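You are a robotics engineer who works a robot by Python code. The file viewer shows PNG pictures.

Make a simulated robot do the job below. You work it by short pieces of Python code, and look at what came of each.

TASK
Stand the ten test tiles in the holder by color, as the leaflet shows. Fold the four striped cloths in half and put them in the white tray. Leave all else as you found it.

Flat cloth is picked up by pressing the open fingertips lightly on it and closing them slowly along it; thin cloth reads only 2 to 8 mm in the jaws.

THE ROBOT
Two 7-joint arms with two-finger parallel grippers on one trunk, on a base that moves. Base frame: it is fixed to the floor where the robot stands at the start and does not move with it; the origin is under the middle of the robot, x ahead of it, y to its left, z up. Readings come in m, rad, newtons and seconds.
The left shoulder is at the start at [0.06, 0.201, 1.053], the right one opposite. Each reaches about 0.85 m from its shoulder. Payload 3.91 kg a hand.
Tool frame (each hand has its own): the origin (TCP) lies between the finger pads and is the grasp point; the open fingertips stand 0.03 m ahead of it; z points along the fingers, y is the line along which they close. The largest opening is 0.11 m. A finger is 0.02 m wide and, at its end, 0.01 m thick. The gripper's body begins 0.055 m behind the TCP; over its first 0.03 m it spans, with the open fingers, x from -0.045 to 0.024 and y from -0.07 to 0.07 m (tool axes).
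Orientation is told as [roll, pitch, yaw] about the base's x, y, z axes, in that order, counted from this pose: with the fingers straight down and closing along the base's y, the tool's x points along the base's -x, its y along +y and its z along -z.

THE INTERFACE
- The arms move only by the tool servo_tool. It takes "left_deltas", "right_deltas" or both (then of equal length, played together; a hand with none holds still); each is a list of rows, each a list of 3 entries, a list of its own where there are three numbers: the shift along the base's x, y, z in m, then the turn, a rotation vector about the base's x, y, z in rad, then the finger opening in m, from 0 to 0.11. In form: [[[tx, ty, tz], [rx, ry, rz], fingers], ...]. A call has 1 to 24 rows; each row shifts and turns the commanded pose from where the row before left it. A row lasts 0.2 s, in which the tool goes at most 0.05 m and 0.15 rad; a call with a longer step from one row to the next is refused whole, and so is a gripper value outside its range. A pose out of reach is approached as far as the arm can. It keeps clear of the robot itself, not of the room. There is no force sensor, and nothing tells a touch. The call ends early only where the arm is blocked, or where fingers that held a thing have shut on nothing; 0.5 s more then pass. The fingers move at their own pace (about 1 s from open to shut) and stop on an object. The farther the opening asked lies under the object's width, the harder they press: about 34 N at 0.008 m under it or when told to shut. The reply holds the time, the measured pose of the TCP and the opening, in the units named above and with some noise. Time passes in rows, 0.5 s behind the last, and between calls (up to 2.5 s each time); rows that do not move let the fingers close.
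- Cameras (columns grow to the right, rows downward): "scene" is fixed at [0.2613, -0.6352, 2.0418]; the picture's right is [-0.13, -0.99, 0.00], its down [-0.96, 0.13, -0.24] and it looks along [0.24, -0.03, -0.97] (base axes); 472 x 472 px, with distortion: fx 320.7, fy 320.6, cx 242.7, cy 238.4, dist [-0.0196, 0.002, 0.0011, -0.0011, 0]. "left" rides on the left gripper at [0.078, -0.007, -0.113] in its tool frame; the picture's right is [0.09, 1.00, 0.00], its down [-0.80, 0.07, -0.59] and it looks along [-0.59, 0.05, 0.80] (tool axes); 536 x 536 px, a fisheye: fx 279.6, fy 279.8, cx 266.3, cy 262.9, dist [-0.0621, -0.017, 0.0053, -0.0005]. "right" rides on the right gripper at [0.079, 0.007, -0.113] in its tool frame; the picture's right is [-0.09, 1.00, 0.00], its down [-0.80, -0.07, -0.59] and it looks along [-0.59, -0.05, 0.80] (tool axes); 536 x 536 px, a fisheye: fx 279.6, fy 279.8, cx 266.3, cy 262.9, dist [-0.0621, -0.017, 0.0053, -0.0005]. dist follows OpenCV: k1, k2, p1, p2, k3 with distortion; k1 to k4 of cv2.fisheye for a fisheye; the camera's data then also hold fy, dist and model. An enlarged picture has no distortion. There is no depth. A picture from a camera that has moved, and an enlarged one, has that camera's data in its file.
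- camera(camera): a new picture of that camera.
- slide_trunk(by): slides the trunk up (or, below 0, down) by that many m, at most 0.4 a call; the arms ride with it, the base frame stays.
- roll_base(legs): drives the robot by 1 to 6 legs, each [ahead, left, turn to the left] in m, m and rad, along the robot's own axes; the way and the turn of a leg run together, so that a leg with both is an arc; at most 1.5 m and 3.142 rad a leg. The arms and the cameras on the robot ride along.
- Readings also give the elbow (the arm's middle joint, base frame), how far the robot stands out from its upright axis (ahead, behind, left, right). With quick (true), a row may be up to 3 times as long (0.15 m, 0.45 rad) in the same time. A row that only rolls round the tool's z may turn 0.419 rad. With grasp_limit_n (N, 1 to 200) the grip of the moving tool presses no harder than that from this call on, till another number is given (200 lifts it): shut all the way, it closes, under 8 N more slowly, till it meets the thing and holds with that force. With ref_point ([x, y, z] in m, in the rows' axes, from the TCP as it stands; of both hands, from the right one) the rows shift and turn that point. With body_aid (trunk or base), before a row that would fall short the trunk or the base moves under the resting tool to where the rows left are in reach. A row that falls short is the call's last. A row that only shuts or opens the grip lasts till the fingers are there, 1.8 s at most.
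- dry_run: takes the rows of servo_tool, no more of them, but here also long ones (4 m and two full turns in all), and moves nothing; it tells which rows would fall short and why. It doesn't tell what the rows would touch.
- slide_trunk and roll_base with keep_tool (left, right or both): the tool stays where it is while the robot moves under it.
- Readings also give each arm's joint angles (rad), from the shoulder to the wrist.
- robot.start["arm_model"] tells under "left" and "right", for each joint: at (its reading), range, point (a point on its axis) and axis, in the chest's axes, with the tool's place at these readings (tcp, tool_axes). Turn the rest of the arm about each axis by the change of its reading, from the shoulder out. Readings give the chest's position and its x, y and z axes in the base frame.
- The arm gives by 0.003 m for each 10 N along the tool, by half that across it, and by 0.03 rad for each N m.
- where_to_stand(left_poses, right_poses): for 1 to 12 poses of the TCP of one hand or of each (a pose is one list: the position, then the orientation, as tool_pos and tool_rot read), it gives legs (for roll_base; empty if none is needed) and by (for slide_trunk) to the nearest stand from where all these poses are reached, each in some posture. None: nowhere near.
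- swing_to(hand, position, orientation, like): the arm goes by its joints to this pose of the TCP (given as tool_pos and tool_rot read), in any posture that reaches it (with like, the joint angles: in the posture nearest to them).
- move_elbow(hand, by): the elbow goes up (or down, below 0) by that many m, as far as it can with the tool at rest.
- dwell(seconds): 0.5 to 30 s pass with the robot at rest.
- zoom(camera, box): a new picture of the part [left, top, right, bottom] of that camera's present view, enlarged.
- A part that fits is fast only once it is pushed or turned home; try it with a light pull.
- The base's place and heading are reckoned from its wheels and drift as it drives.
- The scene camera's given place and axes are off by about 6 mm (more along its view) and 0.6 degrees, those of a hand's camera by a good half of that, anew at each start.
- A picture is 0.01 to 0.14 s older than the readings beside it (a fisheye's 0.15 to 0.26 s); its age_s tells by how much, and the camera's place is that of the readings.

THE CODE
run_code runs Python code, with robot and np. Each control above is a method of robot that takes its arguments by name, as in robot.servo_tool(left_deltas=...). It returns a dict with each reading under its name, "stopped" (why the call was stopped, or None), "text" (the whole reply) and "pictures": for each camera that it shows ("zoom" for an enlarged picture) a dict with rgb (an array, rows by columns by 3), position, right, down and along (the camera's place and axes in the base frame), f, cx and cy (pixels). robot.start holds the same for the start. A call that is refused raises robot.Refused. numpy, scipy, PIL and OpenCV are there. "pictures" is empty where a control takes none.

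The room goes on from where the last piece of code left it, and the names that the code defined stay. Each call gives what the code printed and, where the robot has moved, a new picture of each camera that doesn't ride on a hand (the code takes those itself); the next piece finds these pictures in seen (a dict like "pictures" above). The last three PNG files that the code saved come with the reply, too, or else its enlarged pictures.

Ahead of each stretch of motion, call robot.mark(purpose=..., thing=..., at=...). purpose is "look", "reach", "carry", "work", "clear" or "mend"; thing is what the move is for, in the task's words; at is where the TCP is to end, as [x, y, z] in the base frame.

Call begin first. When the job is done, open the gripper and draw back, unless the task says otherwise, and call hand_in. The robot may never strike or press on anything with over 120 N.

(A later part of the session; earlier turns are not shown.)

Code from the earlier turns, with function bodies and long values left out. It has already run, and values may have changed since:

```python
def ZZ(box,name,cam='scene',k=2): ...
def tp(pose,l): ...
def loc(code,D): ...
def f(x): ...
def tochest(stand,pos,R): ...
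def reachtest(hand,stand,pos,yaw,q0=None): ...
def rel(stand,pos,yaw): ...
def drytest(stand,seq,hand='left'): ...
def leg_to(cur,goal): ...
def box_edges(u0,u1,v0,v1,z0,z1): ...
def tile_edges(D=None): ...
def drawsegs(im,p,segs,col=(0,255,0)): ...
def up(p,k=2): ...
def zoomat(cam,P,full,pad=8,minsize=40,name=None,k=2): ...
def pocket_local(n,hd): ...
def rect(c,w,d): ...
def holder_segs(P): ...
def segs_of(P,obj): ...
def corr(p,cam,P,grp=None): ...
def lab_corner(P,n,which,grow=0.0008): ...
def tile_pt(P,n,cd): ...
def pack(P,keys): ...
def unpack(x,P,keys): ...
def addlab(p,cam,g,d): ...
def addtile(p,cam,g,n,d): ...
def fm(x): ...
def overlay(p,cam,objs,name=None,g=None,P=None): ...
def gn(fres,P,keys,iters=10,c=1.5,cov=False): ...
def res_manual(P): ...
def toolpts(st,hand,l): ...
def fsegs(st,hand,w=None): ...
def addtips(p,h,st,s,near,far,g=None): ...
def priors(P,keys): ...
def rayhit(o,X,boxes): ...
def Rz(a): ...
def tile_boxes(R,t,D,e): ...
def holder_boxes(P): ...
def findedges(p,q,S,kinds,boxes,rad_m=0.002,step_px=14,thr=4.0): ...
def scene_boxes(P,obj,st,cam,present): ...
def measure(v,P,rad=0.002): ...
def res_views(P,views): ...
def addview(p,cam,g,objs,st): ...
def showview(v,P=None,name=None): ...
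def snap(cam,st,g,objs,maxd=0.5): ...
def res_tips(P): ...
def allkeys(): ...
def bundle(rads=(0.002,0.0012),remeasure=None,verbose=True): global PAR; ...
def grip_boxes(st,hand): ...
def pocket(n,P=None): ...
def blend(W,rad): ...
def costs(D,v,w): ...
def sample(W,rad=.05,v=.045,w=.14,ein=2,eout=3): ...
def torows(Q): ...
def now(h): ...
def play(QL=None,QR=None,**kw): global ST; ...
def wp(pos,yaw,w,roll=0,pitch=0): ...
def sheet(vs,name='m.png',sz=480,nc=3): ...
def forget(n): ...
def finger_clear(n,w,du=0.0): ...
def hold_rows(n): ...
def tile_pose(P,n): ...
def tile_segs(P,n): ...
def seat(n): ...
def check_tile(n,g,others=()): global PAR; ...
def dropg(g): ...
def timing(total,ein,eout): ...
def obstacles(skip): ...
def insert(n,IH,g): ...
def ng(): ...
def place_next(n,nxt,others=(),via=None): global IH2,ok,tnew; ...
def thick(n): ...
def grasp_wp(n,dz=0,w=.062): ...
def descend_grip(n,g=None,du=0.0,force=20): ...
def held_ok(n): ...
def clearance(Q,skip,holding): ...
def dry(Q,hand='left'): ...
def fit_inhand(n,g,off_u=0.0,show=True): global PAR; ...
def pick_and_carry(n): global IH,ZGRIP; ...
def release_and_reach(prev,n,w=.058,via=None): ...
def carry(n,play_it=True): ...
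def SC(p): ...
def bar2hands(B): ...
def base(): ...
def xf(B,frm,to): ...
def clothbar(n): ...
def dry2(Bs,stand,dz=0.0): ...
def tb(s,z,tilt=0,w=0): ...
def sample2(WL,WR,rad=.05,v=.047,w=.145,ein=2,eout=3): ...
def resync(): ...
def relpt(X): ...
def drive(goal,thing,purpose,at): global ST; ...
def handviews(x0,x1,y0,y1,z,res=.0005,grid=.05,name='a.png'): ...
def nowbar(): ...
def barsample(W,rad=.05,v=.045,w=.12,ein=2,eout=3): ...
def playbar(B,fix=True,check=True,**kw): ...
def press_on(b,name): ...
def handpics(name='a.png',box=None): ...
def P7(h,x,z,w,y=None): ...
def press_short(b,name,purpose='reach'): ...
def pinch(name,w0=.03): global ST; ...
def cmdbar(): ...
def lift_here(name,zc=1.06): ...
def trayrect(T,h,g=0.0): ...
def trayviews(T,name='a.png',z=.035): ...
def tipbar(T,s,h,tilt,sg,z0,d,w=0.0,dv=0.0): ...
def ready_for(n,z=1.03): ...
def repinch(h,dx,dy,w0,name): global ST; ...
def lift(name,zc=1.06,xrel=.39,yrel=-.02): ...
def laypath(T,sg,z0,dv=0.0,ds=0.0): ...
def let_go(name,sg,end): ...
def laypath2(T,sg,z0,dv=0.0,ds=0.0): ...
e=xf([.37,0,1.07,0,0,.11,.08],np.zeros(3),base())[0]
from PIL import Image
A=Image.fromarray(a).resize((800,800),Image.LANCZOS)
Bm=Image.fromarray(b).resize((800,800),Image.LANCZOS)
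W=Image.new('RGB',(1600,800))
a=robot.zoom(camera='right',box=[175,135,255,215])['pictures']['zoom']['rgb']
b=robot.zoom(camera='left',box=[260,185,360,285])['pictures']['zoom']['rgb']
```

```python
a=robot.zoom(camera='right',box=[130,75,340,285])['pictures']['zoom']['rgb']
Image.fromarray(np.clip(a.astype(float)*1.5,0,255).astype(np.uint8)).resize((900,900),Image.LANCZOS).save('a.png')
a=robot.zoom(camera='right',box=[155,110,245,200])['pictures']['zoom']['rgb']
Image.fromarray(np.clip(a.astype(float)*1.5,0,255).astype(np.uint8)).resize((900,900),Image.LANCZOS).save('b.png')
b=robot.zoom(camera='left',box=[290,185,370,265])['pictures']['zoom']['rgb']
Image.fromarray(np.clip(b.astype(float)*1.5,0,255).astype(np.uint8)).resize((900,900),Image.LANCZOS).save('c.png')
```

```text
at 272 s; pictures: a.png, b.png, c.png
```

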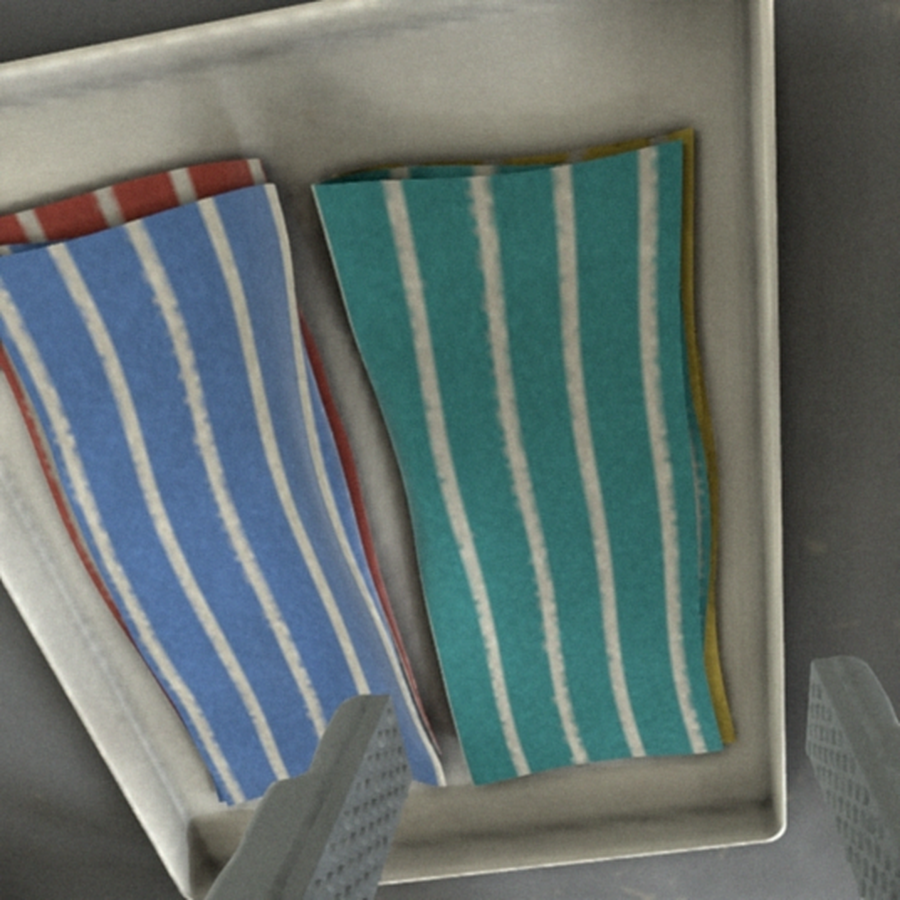

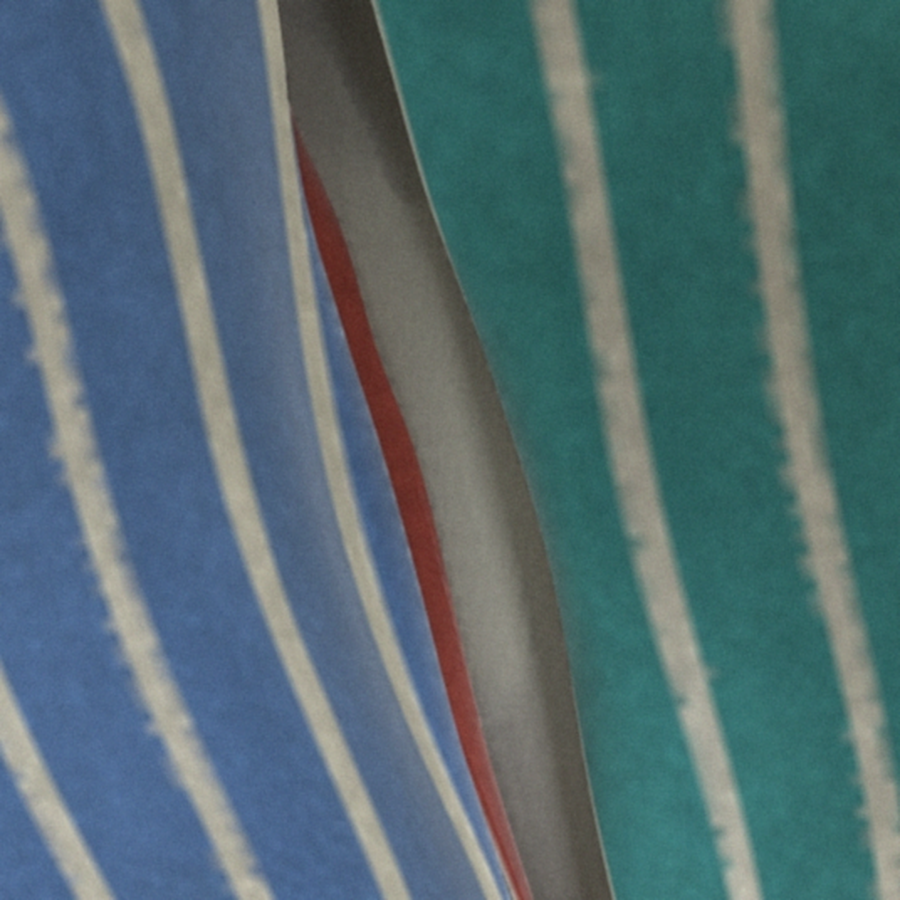

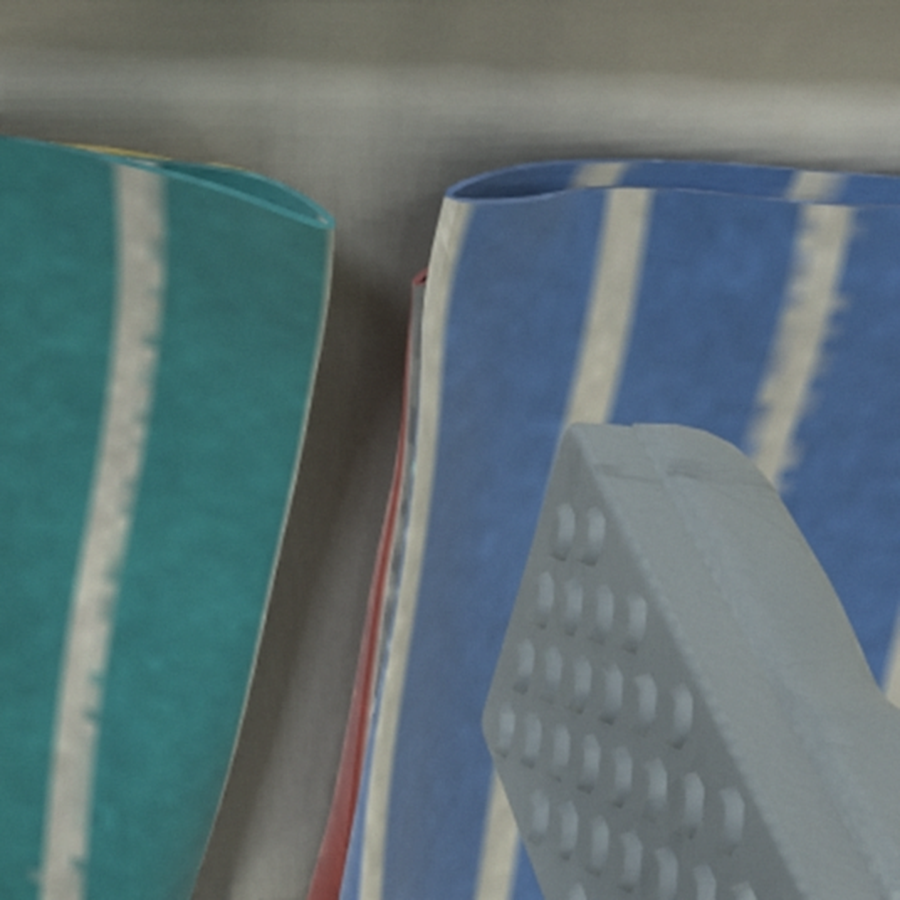

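Request:
hand_in()

```text
Handed in.
```

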